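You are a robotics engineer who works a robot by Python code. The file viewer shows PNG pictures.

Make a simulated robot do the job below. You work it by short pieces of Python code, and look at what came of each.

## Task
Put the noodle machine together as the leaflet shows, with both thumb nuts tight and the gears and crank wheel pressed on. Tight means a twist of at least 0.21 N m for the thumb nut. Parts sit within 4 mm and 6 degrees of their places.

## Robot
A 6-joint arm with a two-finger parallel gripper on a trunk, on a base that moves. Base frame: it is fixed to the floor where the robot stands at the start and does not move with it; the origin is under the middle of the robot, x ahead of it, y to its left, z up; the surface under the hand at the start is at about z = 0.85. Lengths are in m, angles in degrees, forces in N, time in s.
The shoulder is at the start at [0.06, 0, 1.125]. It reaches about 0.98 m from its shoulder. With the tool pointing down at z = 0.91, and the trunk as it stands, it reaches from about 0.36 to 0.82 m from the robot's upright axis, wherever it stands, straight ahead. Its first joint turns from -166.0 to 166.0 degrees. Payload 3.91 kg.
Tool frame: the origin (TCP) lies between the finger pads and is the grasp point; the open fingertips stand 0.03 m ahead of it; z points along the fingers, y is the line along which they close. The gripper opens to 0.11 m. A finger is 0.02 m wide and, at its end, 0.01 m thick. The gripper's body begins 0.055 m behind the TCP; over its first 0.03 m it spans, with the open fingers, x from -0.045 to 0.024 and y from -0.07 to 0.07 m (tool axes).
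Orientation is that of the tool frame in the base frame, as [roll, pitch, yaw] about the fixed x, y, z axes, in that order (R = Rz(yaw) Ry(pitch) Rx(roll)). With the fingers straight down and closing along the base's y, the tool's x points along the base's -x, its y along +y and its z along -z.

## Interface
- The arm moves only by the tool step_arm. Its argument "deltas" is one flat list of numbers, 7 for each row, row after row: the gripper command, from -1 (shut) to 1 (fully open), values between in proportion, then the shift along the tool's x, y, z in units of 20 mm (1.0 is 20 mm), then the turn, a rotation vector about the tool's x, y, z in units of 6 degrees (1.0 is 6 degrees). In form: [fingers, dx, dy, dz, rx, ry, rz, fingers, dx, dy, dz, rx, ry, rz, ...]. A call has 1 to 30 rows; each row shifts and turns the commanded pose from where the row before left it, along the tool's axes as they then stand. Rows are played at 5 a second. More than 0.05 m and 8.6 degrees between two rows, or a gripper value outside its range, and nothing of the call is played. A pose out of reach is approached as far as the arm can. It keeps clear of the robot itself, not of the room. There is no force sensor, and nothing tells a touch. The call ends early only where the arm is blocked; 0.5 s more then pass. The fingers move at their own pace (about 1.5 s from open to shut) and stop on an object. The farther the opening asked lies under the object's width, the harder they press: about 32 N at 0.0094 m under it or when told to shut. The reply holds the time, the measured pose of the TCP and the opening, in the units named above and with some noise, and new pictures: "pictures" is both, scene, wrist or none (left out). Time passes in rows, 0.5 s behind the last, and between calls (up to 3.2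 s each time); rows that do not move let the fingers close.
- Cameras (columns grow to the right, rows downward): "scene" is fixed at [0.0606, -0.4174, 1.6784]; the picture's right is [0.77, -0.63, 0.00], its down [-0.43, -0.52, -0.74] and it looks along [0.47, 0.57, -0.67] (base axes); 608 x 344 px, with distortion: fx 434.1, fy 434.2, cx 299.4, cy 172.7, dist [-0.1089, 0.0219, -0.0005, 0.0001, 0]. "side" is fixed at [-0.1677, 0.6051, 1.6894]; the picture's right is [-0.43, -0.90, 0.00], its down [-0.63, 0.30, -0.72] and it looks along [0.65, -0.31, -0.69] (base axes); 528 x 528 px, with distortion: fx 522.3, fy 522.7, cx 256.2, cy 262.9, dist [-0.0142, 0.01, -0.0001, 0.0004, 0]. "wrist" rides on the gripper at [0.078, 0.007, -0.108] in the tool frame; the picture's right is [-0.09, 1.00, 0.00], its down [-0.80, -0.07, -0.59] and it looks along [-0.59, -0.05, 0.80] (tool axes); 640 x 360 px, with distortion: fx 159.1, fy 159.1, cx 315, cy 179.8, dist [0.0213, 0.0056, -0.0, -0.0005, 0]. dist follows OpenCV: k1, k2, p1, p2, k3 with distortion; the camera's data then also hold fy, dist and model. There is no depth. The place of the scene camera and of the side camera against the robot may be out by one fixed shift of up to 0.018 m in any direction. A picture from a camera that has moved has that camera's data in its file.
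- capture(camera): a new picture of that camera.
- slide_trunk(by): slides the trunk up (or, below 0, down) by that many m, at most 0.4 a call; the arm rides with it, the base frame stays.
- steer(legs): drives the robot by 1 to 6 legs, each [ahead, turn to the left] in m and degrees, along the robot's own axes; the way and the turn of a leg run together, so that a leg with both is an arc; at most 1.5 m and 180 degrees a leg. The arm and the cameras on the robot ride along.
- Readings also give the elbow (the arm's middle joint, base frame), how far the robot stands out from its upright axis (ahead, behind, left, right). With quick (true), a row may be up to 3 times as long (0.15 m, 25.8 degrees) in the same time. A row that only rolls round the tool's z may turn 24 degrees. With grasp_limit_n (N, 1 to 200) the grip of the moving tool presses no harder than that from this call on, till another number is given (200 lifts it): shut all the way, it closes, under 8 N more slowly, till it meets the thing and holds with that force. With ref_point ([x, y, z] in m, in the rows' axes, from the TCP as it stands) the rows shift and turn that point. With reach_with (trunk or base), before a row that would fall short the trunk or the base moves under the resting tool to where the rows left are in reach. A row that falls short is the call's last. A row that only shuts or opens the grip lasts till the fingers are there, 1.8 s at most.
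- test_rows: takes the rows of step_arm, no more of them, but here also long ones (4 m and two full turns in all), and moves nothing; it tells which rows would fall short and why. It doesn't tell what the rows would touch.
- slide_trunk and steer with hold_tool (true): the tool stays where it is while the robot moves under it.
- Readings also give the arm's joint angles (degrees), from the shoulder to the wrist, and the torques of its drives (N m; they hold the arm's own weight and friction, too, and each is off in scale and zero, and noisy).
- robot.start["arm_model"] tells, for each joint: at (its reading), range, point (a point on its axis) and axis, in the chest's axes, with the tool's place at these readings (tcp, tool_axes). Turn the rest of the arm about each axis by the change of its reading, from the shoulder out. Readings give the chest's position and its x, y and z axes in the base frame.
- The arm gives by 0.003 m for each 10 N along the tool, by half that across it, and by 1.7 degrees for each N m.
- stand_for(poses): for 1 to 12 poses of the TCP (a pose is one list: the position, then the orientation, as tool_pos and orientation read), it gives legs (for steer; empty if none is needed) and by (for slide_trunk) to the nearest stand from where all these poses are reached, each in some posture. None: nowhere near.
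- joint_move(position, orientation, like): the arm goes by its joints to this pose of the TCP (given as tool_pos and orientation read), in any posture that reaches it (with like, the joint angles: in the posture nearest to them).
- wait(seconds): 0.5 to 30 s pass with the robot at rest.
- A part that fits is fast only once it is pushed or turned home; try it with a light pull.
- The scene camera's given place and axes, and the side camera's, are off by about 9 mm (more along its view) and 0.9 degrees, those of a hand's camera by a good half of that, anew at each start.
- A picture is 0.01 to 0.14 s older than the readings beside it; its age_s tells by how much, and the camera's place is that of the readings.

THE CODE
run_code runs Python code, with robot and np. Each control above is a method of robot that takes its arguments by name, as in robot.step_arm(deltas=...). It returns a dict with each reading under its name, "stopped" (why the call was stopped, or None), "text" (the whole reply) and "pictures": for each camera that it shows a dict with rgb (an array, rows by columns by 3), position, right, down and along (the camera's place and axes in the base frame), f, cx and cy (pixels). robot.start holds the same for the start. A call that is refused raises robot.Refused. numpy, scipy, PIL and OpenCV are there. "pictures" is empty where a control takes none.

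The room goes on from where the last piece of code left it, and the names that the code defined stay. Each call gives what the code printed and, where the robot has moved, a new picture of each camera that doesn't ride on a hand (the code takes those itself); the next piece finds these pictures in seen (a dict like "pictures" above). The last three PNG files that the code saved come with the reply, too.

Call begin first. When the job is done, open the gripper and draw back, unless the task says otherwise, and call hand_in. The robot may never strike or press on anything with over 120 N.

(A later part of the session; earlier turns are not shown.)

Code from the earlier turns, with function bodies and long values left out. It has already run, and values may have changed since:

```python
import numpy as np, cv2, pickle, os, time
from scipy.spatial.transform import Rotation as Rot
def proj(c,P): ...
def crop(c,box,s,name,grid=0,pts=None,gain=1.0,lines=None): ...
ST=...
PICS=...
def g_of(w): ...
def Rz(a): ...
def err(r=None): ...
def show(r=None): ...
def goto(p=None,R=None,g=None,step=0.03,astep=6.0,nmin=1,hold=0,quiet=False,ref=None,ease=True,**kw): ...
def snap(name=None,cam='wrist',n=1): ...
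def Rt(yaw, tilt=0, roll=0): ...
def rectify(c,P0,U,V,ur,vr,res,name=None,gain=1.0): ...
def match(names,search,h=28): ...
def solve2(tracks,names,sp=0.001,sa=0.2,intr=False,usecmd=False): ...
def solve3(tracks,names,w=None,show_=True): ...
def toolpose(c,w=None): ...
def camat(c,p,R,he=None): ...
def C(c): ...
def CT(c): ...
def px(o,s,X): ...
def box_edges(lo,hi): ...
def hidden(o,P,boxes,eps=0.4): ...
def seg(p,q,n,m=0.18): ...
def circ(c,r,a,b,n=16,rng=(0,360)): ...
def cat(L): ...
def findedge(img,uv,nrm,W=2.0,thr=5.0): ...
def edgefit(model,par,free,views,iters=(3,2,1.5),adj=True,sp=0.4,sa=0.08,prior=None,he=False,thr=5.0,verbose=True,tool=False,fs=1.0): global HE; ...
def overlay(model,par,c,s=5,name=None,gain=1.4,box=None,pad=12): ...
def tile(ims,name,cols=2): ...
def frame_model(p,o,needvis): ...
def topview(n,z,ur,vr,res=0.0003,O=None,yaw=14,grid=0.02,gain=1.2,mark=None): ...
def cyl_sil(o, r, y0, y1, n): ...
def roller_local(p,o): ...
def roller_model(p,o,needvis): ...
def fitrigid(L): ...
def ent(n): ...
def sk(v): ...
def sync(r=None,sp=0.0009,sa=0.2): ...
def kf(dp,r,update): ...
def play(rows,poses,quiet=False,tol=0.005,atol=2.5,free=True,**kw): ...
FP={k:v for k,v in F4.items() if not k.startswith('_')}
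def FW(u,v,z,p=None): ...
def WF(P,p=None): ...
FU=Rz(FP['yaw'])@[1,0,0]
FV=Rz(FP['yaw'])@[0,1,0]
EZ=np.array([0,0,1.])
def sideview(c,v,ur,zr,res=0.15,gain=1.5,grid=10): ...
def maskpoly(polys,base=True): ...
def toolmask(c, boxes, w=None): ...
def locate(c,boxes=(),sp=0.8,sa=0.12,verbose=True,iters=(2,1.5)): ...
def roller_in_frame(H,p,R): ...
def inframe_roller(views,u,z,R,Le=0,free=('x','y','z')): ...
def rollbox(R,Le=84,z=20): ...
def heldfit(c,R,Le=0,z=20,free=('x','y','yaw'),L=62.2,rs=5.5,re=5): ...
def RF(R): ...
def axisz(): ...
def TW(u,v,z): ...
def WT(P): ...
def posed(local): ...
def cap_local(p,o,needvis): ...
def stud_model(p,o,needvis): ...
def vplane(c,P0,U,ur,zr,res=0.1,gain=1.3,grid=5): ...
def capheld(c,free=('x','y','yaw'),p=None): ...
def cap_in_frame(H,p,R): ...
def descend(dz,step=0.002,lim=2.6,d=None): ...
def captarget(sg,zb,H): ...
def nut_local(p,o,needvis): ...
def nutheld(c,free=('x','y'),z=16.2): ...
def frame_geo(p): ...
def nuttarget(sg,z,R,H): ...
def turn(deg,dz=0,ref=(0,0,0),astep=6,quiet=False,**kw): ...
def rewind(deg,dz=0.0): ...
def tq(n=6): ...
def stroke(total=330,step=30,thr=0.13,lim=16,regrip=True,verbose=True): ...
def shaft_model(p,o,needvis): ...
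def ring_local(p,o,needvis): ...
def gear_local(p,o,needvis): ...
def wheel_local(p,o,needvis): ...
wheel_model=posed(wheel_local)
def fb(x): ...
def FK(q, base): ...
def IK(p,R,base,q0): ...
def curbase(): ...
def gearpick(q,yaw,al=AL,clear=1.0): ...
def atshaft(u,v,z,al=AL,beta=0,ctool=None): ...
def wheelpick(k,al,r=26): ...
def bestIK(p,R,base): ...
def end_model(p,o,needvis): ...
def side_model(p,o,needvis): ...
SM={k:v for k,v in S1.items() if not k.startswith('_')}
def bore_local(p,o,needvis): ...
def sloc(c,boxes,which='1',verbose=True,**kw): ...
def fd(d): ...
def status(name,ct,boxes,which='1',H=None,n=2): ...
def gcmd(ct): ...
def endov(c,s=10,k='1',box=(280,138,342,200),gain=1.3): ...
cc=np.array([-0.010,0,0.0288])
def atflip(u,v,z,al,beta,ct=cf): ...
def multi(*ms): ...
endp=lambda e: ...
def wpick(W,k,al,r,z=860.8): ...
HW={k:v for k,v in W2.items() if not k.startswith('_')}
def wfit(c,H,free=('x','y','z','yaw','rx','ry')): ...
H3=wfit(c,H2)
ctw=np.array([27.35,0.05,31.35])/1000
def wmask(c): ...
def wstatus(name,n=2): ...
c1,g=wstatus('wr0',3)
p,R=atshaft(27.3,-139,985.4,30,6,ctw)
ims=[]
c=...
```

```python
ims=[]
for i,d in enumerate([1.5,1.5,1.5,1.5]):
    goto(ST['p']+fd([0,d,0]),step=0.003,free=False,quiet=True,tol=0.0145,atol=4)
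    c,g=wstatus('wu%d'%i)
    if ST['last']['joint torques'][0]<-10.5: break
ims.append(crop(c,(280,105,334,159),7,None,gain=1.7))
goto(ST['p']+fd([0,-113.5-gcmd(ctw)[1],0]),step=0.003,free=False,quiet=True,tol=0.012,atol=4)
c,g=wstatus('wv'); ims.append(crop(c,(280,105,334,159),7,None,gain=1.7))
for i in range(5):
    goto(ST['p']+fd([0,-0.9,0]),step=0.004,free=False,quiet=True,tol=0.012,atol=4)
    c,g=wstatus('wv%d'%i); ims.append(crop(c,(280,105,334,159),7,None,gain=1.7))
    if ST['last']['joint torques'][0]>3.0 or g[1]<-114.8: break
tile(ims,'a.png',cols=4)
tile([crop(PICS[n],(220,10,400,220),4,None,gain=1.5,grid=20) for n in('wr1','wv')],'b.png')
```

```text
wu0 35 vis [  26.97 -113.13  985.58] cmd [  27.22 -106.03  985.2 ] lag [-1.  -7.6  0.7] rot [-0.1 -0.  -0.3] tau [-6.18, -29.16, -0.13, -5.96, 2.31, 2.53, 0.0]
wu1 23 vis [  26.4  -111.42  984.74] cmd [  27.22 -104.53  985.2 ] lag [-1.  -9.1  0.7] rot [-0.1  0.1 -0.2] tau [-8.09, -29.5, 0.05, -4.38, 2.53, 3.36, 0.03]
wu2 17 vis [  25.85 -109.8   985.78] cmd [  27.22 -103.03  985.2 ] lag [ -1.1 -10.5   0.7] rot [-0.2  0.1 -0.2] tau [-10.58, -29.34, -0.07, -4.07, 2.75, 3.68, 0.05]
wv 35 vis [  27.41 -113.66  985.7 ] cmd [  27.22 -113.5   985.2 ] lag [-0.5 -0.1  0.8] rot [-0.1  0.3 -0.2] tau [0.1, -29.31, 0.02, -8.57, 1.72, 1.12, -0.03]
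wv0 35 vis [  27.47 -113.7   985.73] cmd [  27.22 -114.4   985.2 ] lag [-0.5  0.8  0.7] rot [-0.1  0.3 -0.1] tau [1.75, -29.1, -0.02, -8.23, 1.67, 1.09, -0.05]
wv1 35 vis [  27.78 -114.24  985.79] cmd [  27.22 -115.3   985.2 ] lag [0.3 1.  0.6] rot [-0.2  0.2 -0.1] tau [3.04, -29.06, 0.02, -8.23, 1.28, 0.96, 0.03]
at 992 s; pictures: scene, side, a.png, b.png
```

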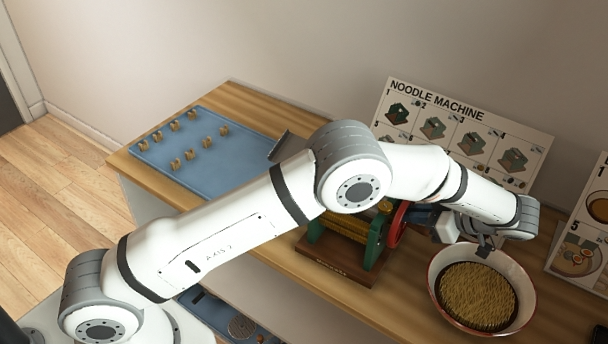

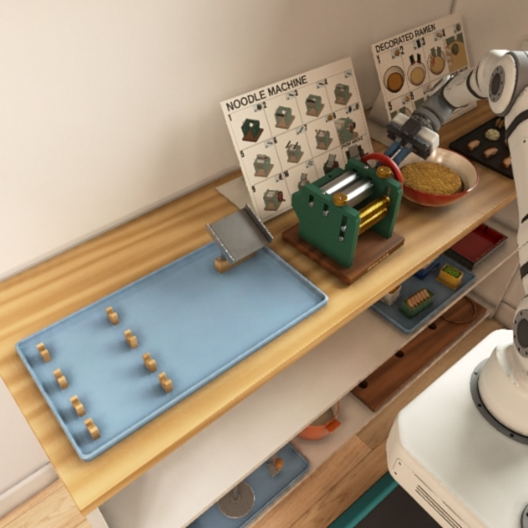

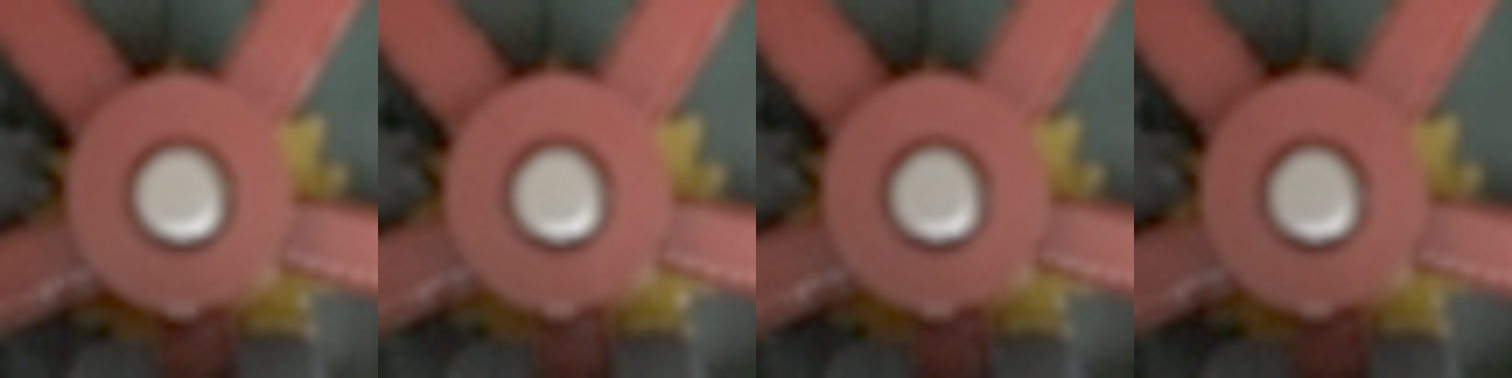

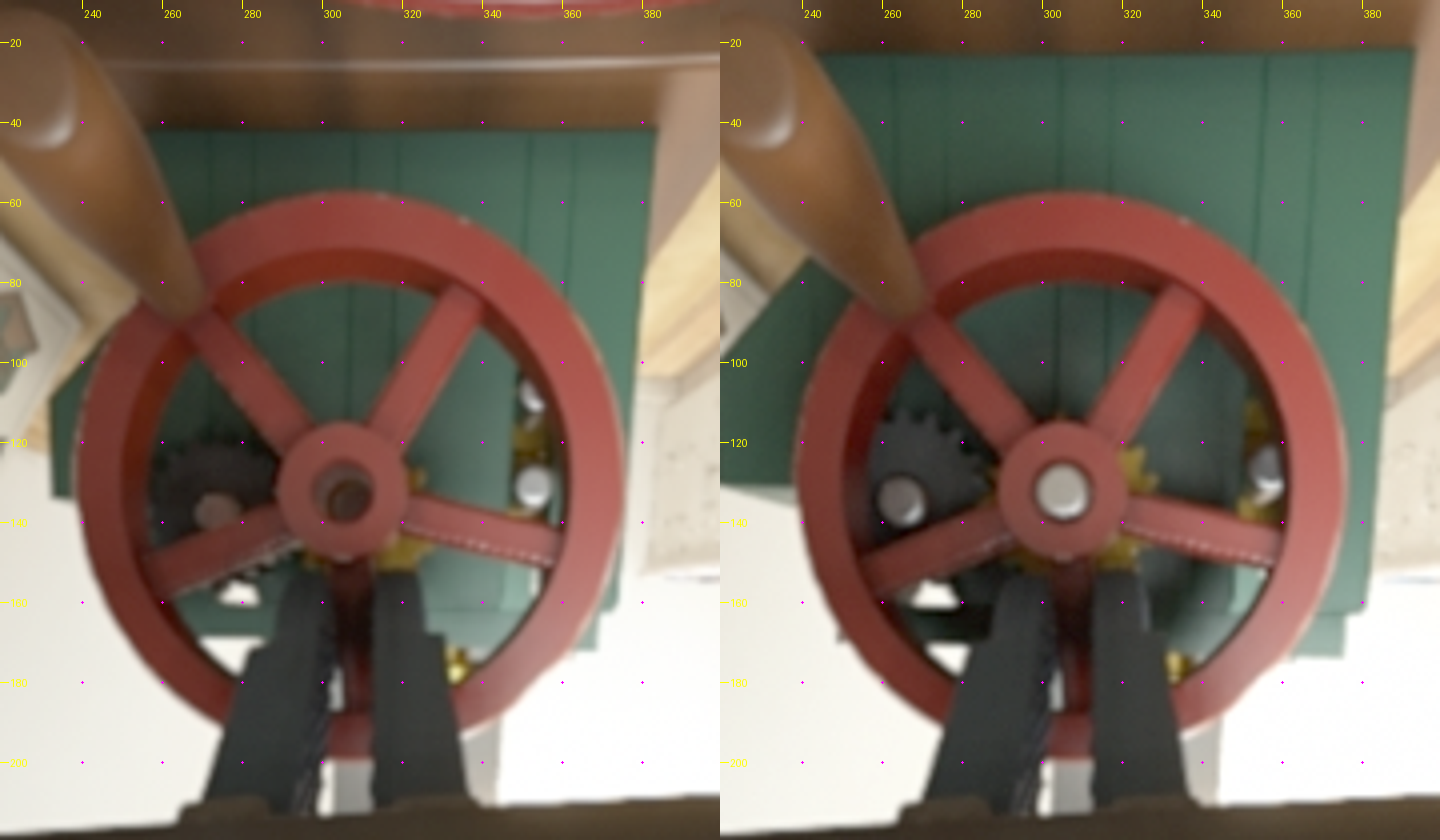

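```python
goto(ST['p']+fd([0,1.3,0.3]),step=0.004,free=False,quiet=True)
c,g=wstatus('wx'); ims=[]
def sv(c,res=0.25):
    return rectify(C(c),FW(0,-95,0),-FU,-EZ,(-0.105,0.045),(-1.035,-0.935),res/1000,gain=1.6)
ims.append(sv(c))
hubc=ST['p']+ST['R']@ctw
for be in (1,-4,-9,-14):
    R=Rot.from_rotvec(FV*np.radians(5)).as_matrix()@ST['R']
    goto(hubc-R@ctw,R,ref=ctw,astep=1.5,free=False,quiet=True)
    c,g=wstatus('wx%d'%be); ims.append(sv(c)); print(ST['last']['joint angles'])
tile(ims,'a.png',cols=3)
```

```text
wx 35 vis [  27.78 -114.3   985.77] cmd [  27.22 -114.    985.5 ] lag [ 0.1 -0.3  0.3] rot [-0.2  0.  -0. ] tau [1.44, -28.66, -0.04, -7.85, 1.35, 1.33, 0.08]
wx1 35 vis [  27.83 -114.33  985.88] cmd [  27.22 -114.    985.5 ] lag [ 1.5 -0.6  1.5] rot [-0.1  0.2 -0.1] tau [0.18, -29.15, 0.15, -8.41, 1.6, 1.34, -0.03]
[39.6, 58.6, 0.0, 64.7, 40.3, 102.4, -142.3]
wx-4 35 vis [  27.73 -114.39  985.86] cmd [  27.22 -114.    985.5 ] lag [ 0.  -0.3  1.4] rot [-0.2  0.   0.1] tau [1.06, -29.99, -0.07, -9.23, 1.59, 1.32, 0.0]
[38.9, 60.2, 0.0, 61.6, 39.1, 104.9, -137.1]
wx-9 37 vis [  27.69 -114.45  985.9 ] cmd [  27.22 -114.    985.5 ] lag [ 0.9 -0.2  1. ] rot [-0.1  0.1  0. ] tau [0.08, -31.02, -0.07, -8.13, 1.57, 1.44, 0.09]
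[38.2, 62.0, 0.0, 58.1, 38.0, 107.8, -131.6]
wx-14 37 vis [  27.74 -114.57  985.86] cmd [  27.22 -114.    985.5 ] lag [ 0.6 -0.8  0.3] rot [-0.   0.1 -0. ] tau [-0.77, -30.95, 0.08, -8.96, 1.82, 1.48, 0.01]
[37.5, 63.9, 0.0, 54.5, 37.2, 110.7, -126.3]
at 997 s; pictures: scene, side, a.png
```

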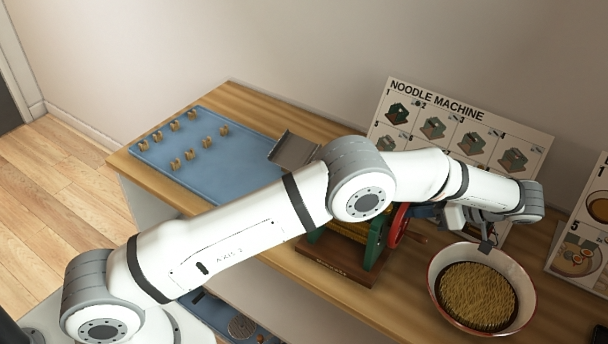

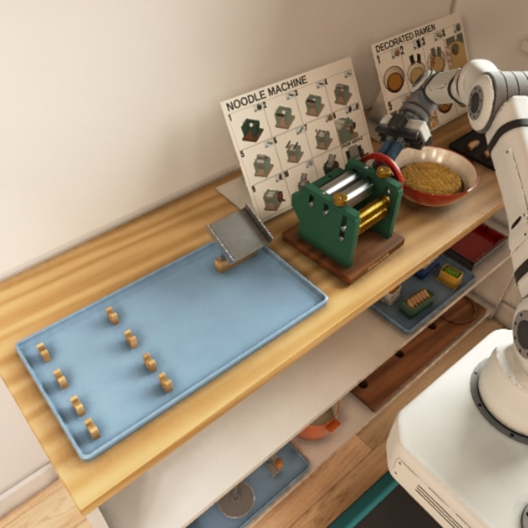

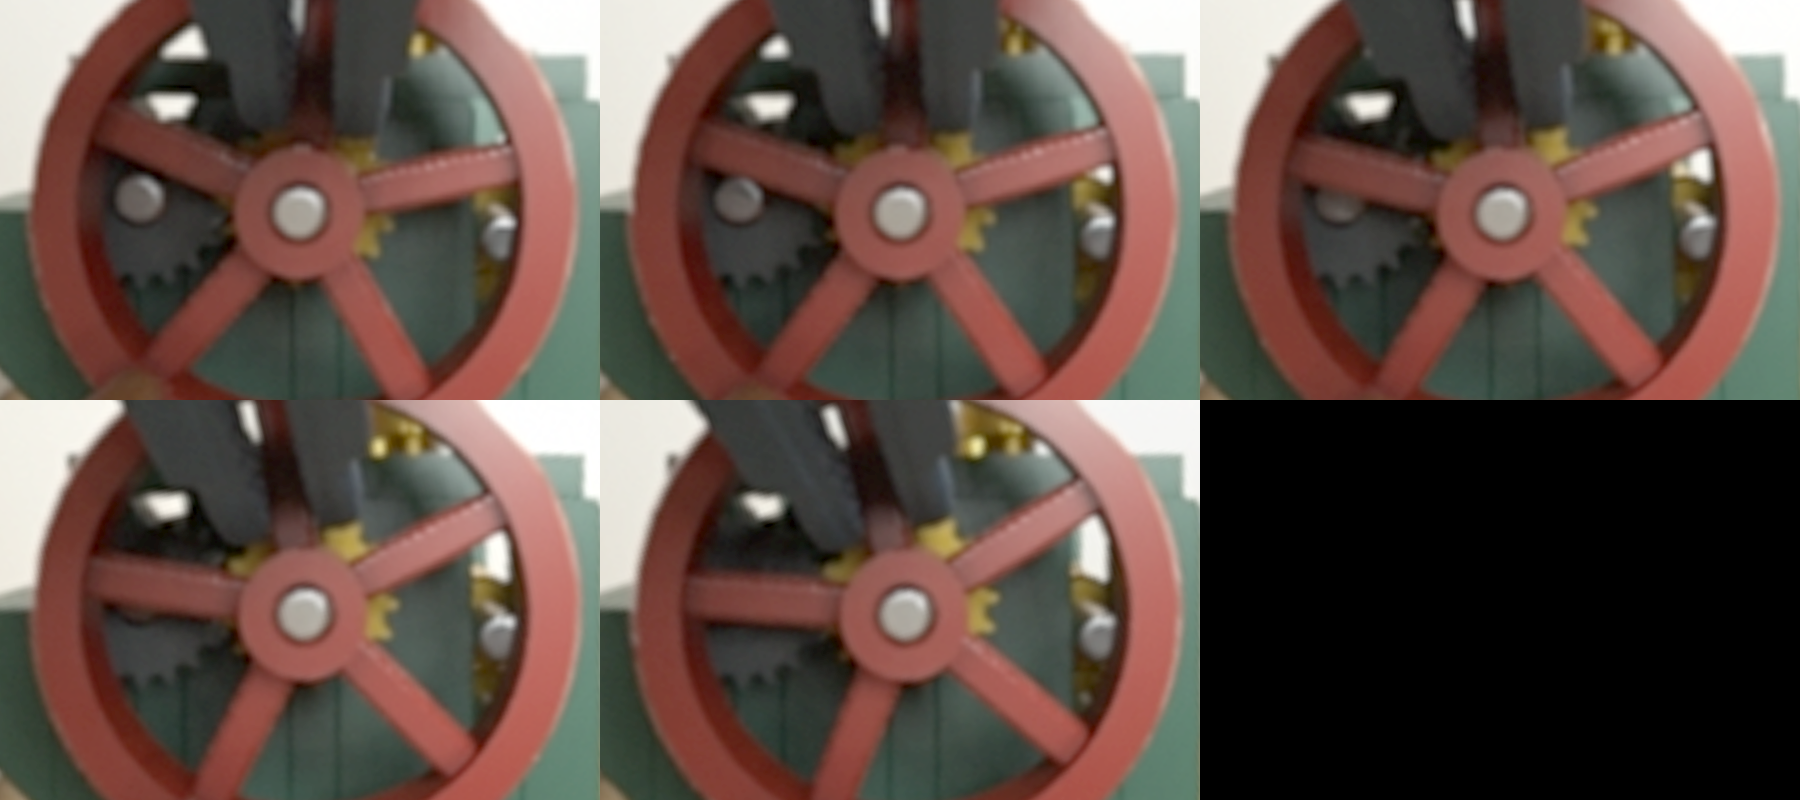

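```python
goto(ST['p']+fd([0.2,0,0]),g=g_of(0.017),step=0.003,hold=3,free=False)
c0=snap('wy0',n=3)
goto(ST['p']-ST['R'][:,2]*0.012,step=0.004,free=False,quiet=True)
p0,R0=ST['p'].copy(),ST['R'].copy()
goto(ST['p']-ST['R'][:,2]*0.012,step=0.006,free=False)
p,R=atshaft(25,-140,1030,45,0,cc); goto(p,R,step=0.008,astep=3,hold=2)
c=snap('wy1',n=4)
tile([crop(c0,(220,10,400,220),4,None,gain=1.5,grid=20),crop(c,(220,10,400,220),4,None,gain=1.5,grid=20)],'a.png')
```

```text
t 999.0 pos [0.6286, -0.1025, 1.0241] err mm [ 1.  -0.7  0.8] deg [-0.1  0.1  0.1] w 0.0166 q [37.5, 64.0, 0.0, 54.3, 37.3, 110.9, -126.2] tau [-0.01, -26.6, 0.21, -7.29, 0.65, 0.69, 0.1] 
t 1001.0 pos [0.6363, -0.1196, 1.0354] err mm [-0.4  1.2  0.4] deg [-0.1  0.1 -0. ] w 0.0166 q [38.6, 66.3, 0.0, 47.6, 37.6, 114.9, -124.1] tau [0.48, -27.0, -0.04, -7.06, 0.71, 0.68, 0.06] 
t 1003.2 pos [0.6276, -0.1433, 1.0438] err mm [-0.6  0.2  0.7] deg [-0.1  0.   0. ] w 0.0166 q [40.0, 55.1, 0.0, 61.8, 30.7, 96.8, -139.8] tau [-0.04, -26.09, -0.01, -7.77, 0.58, 0.55, 0.1]
at 1003 s; pictures: scene, side, a.png
```

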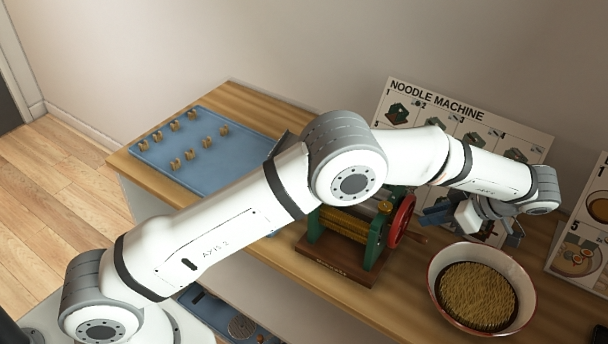

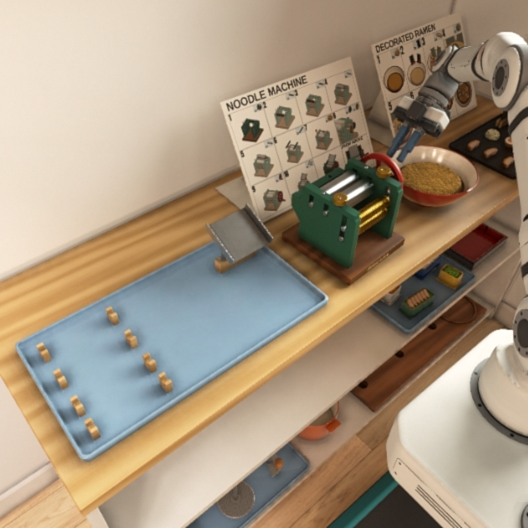

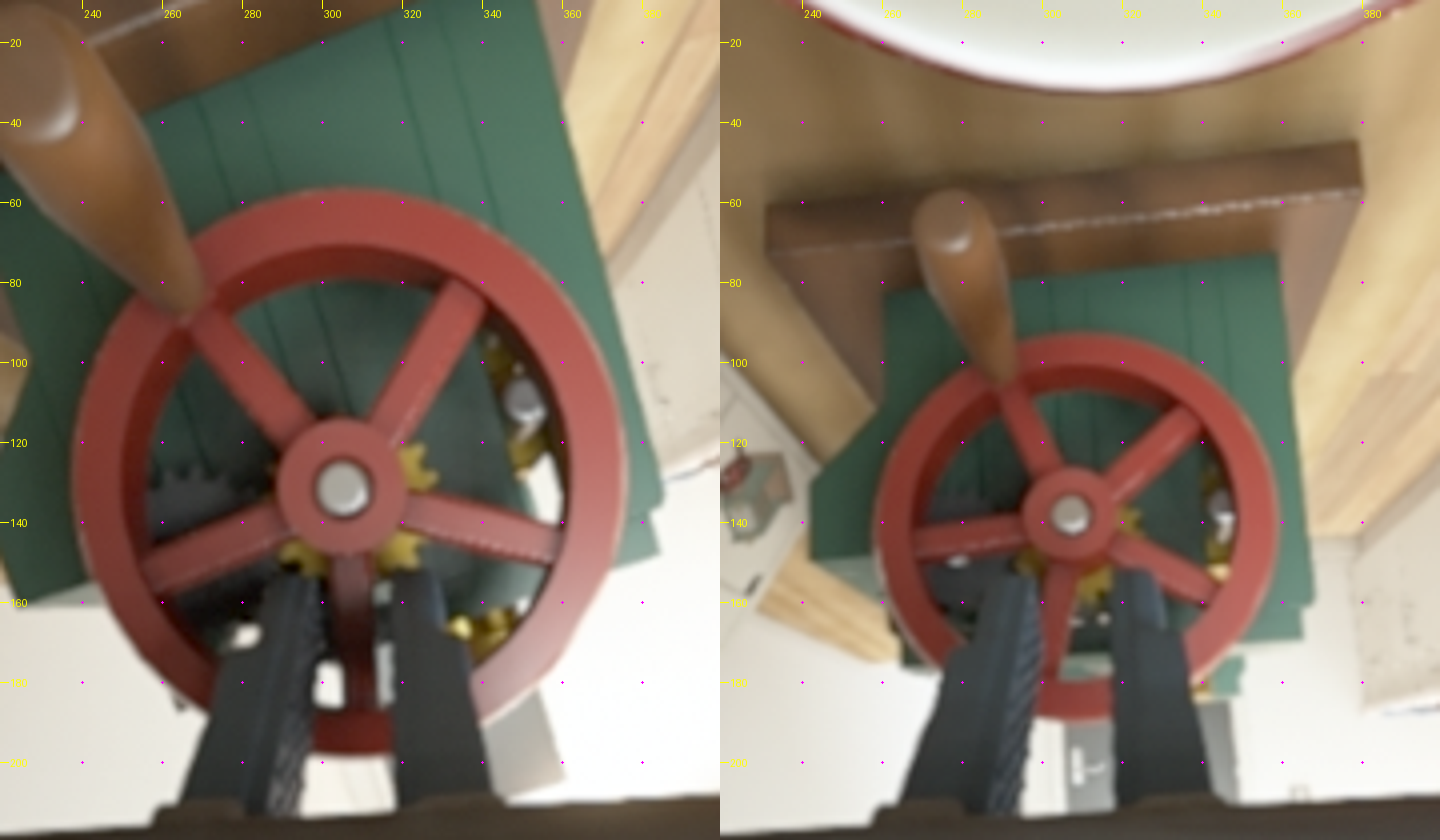

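```python
def worldwheel(cs,ang0,free=('x','y','z','yaw'),adj=False):
    Rw0=Rz(FP['yaw'])@np.array([[0,0,-1.],[1,0,0],[0,-1,0]]).T   # local x=down, y=+u, z=-v
    pw=FW(27.4,-114.2,985.4)*1000; W=dict(HW); W.update(x=pw[0],y=pw[1],z=pw[2],R0=Rw0,yaw=ang0,rx=0,ry=0)
    for c in cs: c['mask']=toolmask(c,[])
    F=edgefit(wheel_model,W,list(free),cs,adj=adj,iters=(3,2,1.5)); print('hub',WF(np.array([F['x'],F['y'],F['z']])/1000).round(2),'handle from bottom toward +u',round(F['yaw'],1), np.linalg.det(Rw0).round(2))
    return F
F=worldwheel([PICS['wy1']],22)
im0=overlay(wheel_model,F,C('wy1'),5,None,box=(230,40,390,200))
ang=F['yaw']; hu=27.4+55*np.sin(np.radians(ang)); hz=985.4-55*np.cos(np.radians(ang)); print(hu,hz)
ch=np.array([0,0,0.016])
p,R=atshaft(hu,-160,1010,65,0,ch); goto(p,R,g=g_of(0.028),step=0.01,astep=3,quiet=True)
p,R=atshaft(hu,-151,hz+28,65,0,ch); goto(p,R,step=0.01,hold=1)
c=snap('wh0',n=3)
hp=[FW(hu,v,hz) for v in(-115,-135,-150,-161)]
im1=crop(c,(230,60,390,220),5,None,gain=1.5,pts=proj(C(c),np.array(hp)))
tile([im0,im1],'a.png')
```

```text
x=615.21(0.17) y=-95.69(0.38) z=987.50(0.26) yaw=21.58(0.35)
n [78] med px [0.22]
hub [  27.   -117.85  987.85] handle from bottom toward +u 21.6 1.0
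47.629263171772 934.2553334987197
t 1007.1 pos [0.6481, -0.1275, 0.9767] err mm [ 1.  -0.   0.3] deg [ 0.1 -0.2  0. ] w 0.0276 q [34.5, 52.6, 0.0, 71.2, 20.3, 73.3, -137.5] tau [0.28, -25.1, -0.08, -7.29, 0.33, 0.34, 0.03]
at 1007 s; pictures: scene, side, a.png
```

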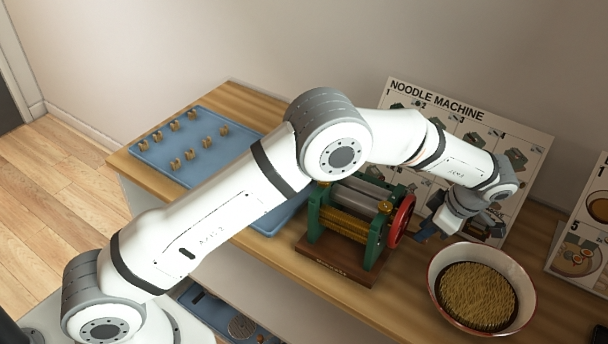

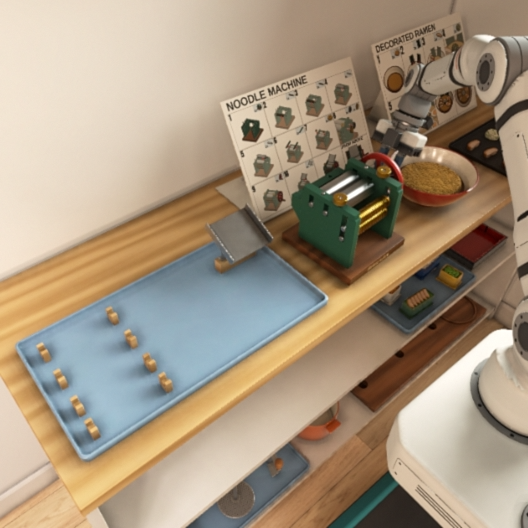

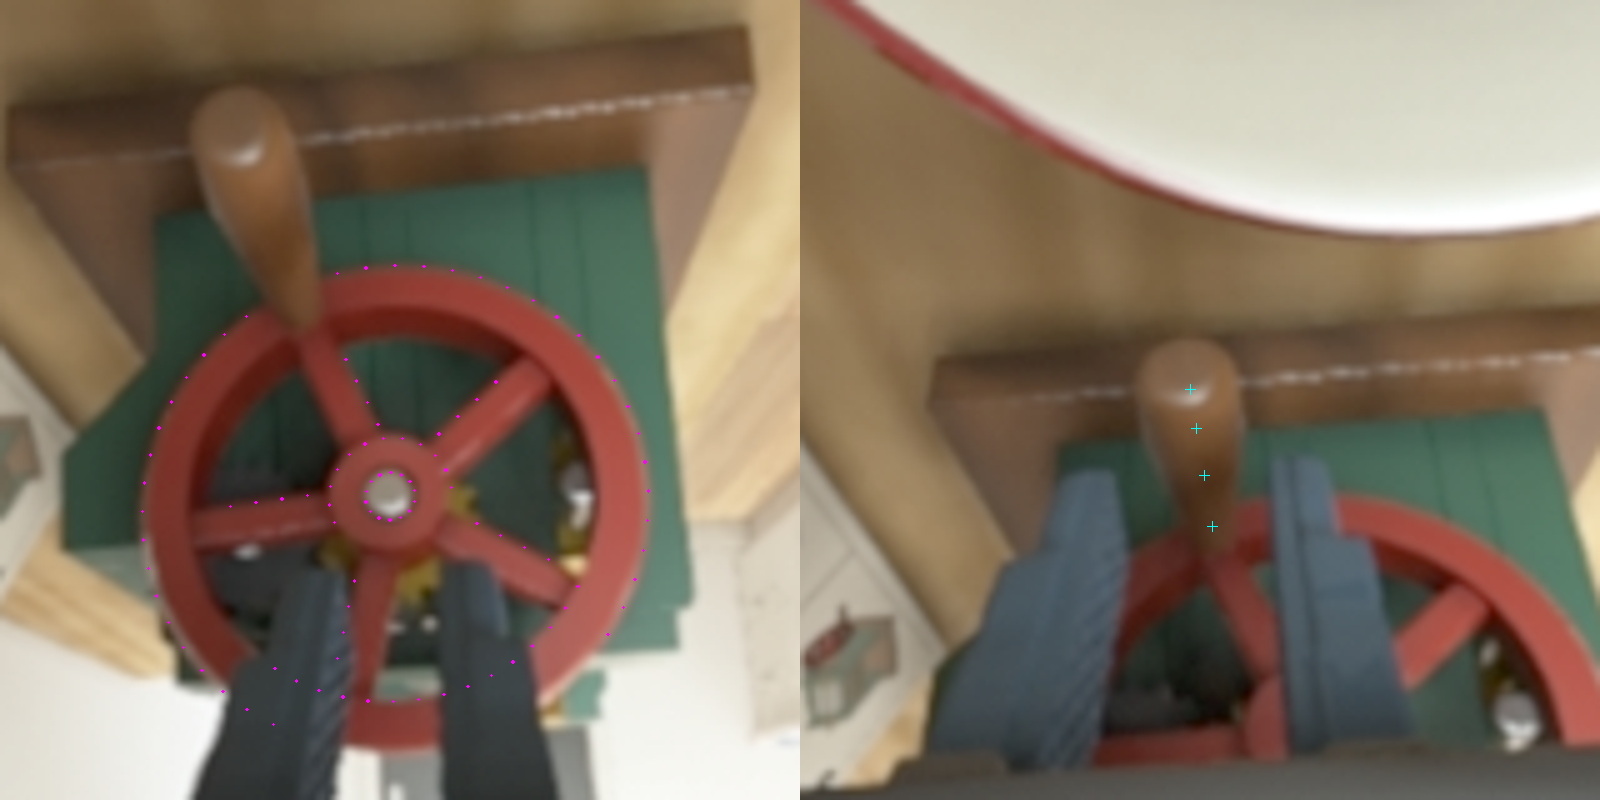

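```python
p,R=atshaft(hu,-151,932,65,0,ch); goto(p,R,step=0.006,free=False)
ims=[]; c=snap('wh1',n=2); ims.append(crop(c,(240,90,390,220),4,None,gain=1.5))
for u in (40,33,27):
    p,R=atshaft(u,-151,931,65,0,ch); goto(p,R,step=0.002,free=False,quiet=True,hold=1); show()
    c=snap('wh2',n=2); ims.append(crop(c,(240,90,390,220),4,None,gain=1.5))
p,R=atshaft(30.5,-151,931,65,0,ch); goto(p,R,step=0.002,free=False,quiet=True)
p,R=atshaft(30.5,-160,975,65,0,ch); goto(p,R,step=0.01,quiet=True)
p,R=atshaft(30.5,-160,1030,55,0,ch); goto(p,R,step=0.015,quiet=True,hold=1)
c=snap('wh3',n=3); F=worldwheel([c],4)
ims.append(overlay(wheel_model,F,C(c),4,None,box=(240,60,390,190)))
tile(ims,'a.png',cols=3)
```

```text
t 1008.9 pos [0.649, -0.1273, 0.9468] err mm [2.  0.2 0.6] deg [ 0.1 -0.3  0. ] w 0.0276 q [34.5, 55.0, 0.0, 71.6, 20.6, 70.7, -138.5] tau [0.0, -25.04, -0.13, -7.0, 0.35, 0.22, 0.05] 
t 1010.2 pos [0.6402, -0.1288, 0.9454] err mm [0.5 1.  0.2] deg [ 0.1 -0.3  0. ] w 0.0279 q [34.9, 54.3, 0.0, 73.3, 20.6, 69.8, -139.2] tau [0.19, -25.26, -0.06, -6.75, 0.23, 0.47, 0.1] 
t 1011.6 pos [0.633, -0.1317, 0.9448] err mm [-0.   0.2 -0.4] deg [ 0.1 -0.3  0. ] w 0.0279 q [35.3, 53.5, 0.0, 75.0, 20.5, 69.1, -139.8] tau [0.5, -25.35, 0.09, -6.91, 0.22, 0.43, 0.01] 
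t 1012.9 pos [0.6268, -0.1335, 0.9456] err mm [-0.5  0.2  0.4] deg [ 0.1 -0.3  0. ] w 0.0278 q [35.7, 52.8, 0.0, 76.4, 20.5, 68.6, -140.4] tau [0.22, -24.32, 0.16, -7.06, 0.28, 0.32, 0.1] 
x=615.23(0.19) y=-95.34(0.44) z=987.37(0.34) yaw=2.35(0.38)
n [75] med px [0.2]
hub [  27.13 -117.52  987.72] handle from bottom toward +u 2.3 1.0
at 1017 s; pictures: scene, side, a.png
```

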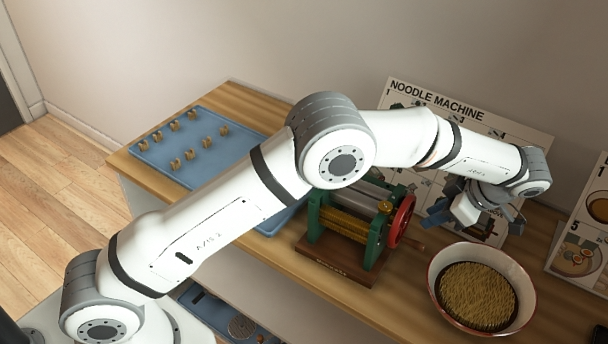

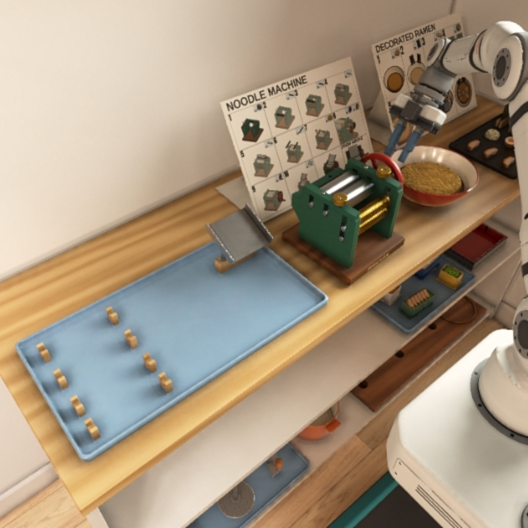

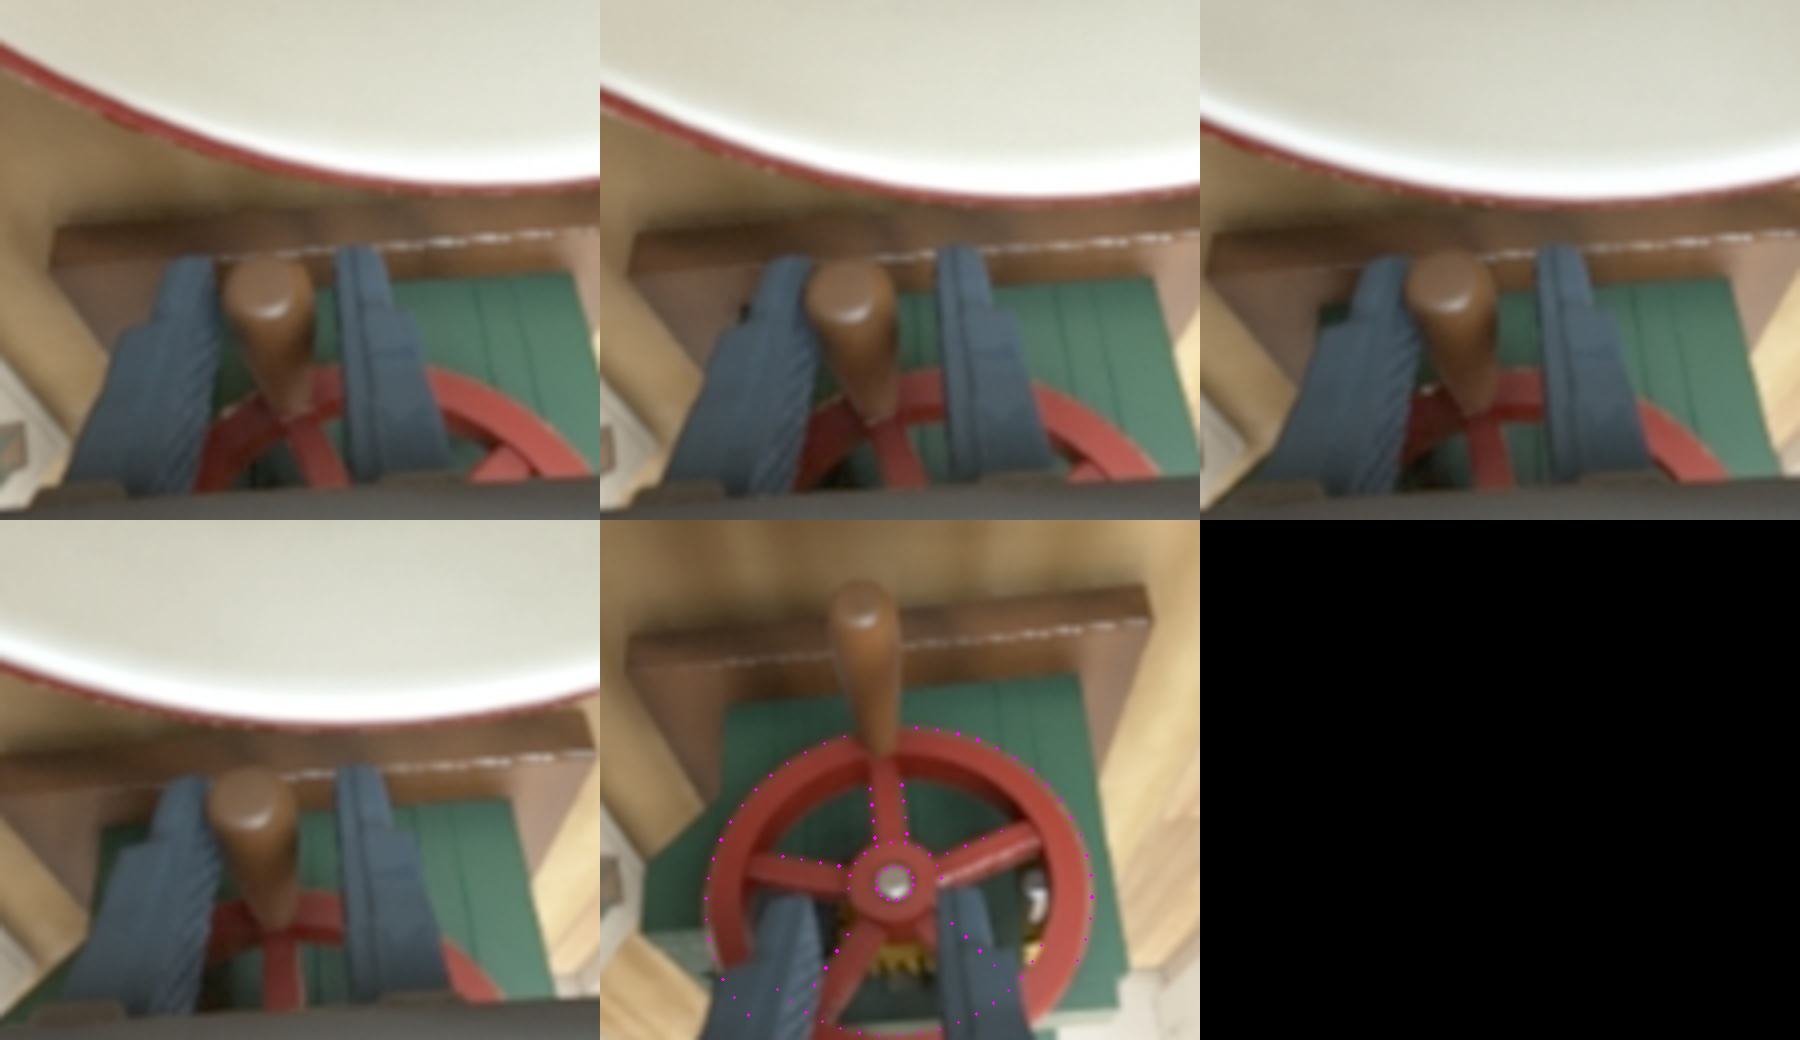

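```python
goto(FW(20,-170,1120),RF(Rt(90,10)),g=g_of(0.11),step=0.02,astep=5,quiet=True)
goto(FW(20,-130,1130),RF(Rt(45,0)),step=0.02,astep=6,quiet=True)
goto(FW(85,-104,1095),RF(Rt(0,0)),step=0.02,astep=6,hold=1)
c=snap('wz0',n=5)
goto(FW(-10,-104,1095),RF(Rt(0,15)),step=0.02,astep=6,hold=1)
c2=snap('wz1',n=5)
Rw0=Rz(FP['yaw'])@np.array([[0,0,-1.],[1,0,0],[0,-1,0]]).T
pw=FW(27.4,-114.2,985.4)*1000; WW=dict(HW); WW.update(x=pw[0],y=pw[1],z=pw[2],R0=Rw0,yaw=2.3,rx=0,ry=0)
def rimm(p,o,nv):
    E=[circ((0,0,z),60,(1,0,0),(0,1,0),50,(90,277)) for z in (-1.3,-17.7)]+[circ((0,0,z),14.3,(1,0,0),(0,1,0),10,(90,290)) for z in (0,-19.5)]
    P,T=cat(E); return P,T,np.ones(len(P),bool)
rim_model=posed(rimm)
tile([overlay(rim_model,WW,C(c),6,None,box=(240,20,390,200),gain=1.5),overlay(rim_model,WW,C(c2),6,None,box=(240,50,390,230),gain=1.5)],'a.png')
```

```text
t 1022.7 pos [0.665, -0.0645, 1.0955] err mm [-1.2  0.4  0.8] deg [-0.2  0.1  0.1] w 0.1102 q [22.1, 37.4, 0.0, 77.3, -0.1, 65.5, -26.2] tau [0.08, -22.6, 0.03, -7.64, 0.14, -0.13, 0.05] 
t 1024.2 pos [0.576, -0.0935, 1.0938] err mm [ 0.2  0.2 -0.8] deg [ 0.1 -0.3  0.1] w 0.1102 q [29.9, 20.8, 0.0, 106.3, 13.0, 40.9, -43.0] tau [0.09, -16.13, -0.01, -8.13, 0.19, -0.2, 0.03]
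at 1024 s; pictures: scene, side, a.png
```

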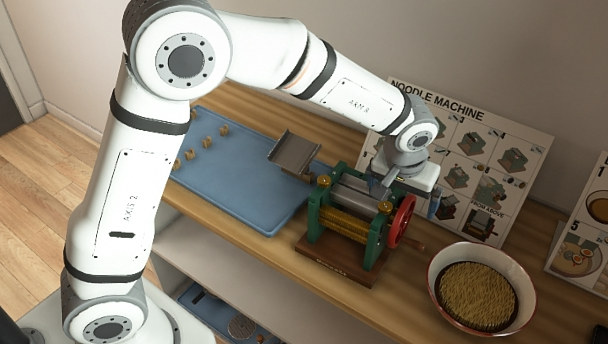

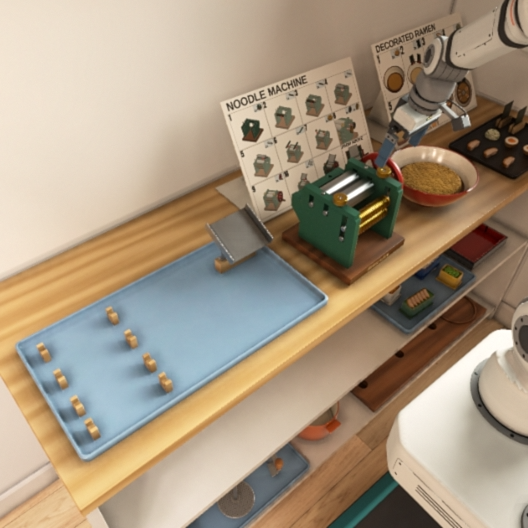

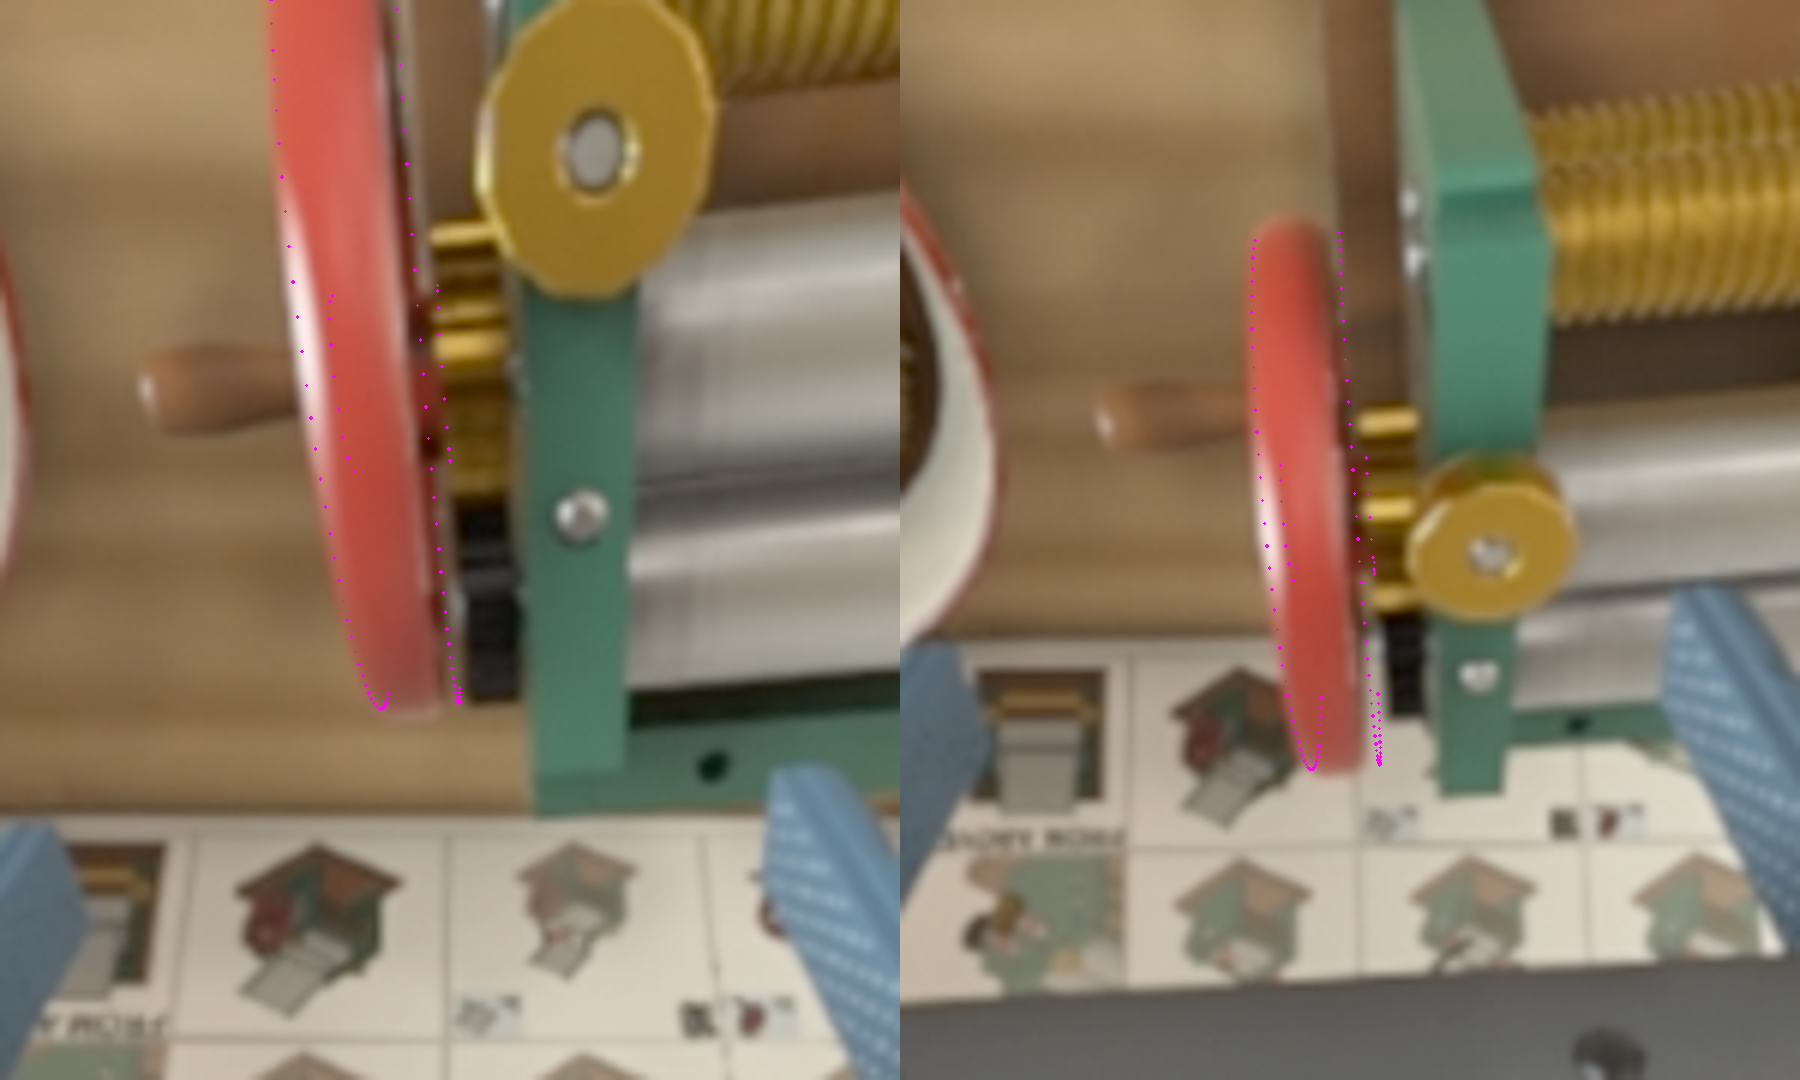

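```python
goto(FW(-20,0,1140),RF(Rt(0,0)),step=0.03,astep=6,quiet=True)
goto(TW(130,-183,1070),Rt(14,0),step=0.03,astep=6,quiet=True,hold=1); snap('ft0',n=4)
goto(TW(60,-183,1010),Rt(14,25),step=0.02,astep=6,quiet=True,hold=1); snap('ft1',n=4)
goto(TW(110,-150,1070),Rt(-30,0),step=0.03,astep=6,quiet=True)
goto(TW(110,-170,1040),Rt(-76,10),step=0.03,astep=6,quiet=True,hold=1); snap('ft2',n=4)
goto(TW(105,-90,1000),Rt(-76,35),step=0.02,astep=5,quiet=True,hold=1); snap('ft3',n=4)
goto(TW(105,-78,940),Rt(-76,54),step=0.015,astep=4,hold=1); snap('ft4',n=5)
tile([crop(PICS[n],(200,20,440,220),3.8,None,gain=1.3) for n in('ft0','ft1','ft2','ft3')],'a.png')
crop(PICS['ft4'],(220,90,420,220),8,'b.png',gain=1.5,grid=10)
```

```text
t 1038.2 pos [0.5712, 0.37, 0.9391] err mm [ 0.4  0.3 -0.8] deg [-0.1 -0.  -0.2] w 0.1102 q [-32.5, 65.7, 0.0, 61.8, -43.2, 89.1, 137.8] tau [0.3, -27.14, -0.13, -6.26, -0.57, 0.48, 0.14]
at 1038 s; pictures: scene, side, a.png, b.png
```

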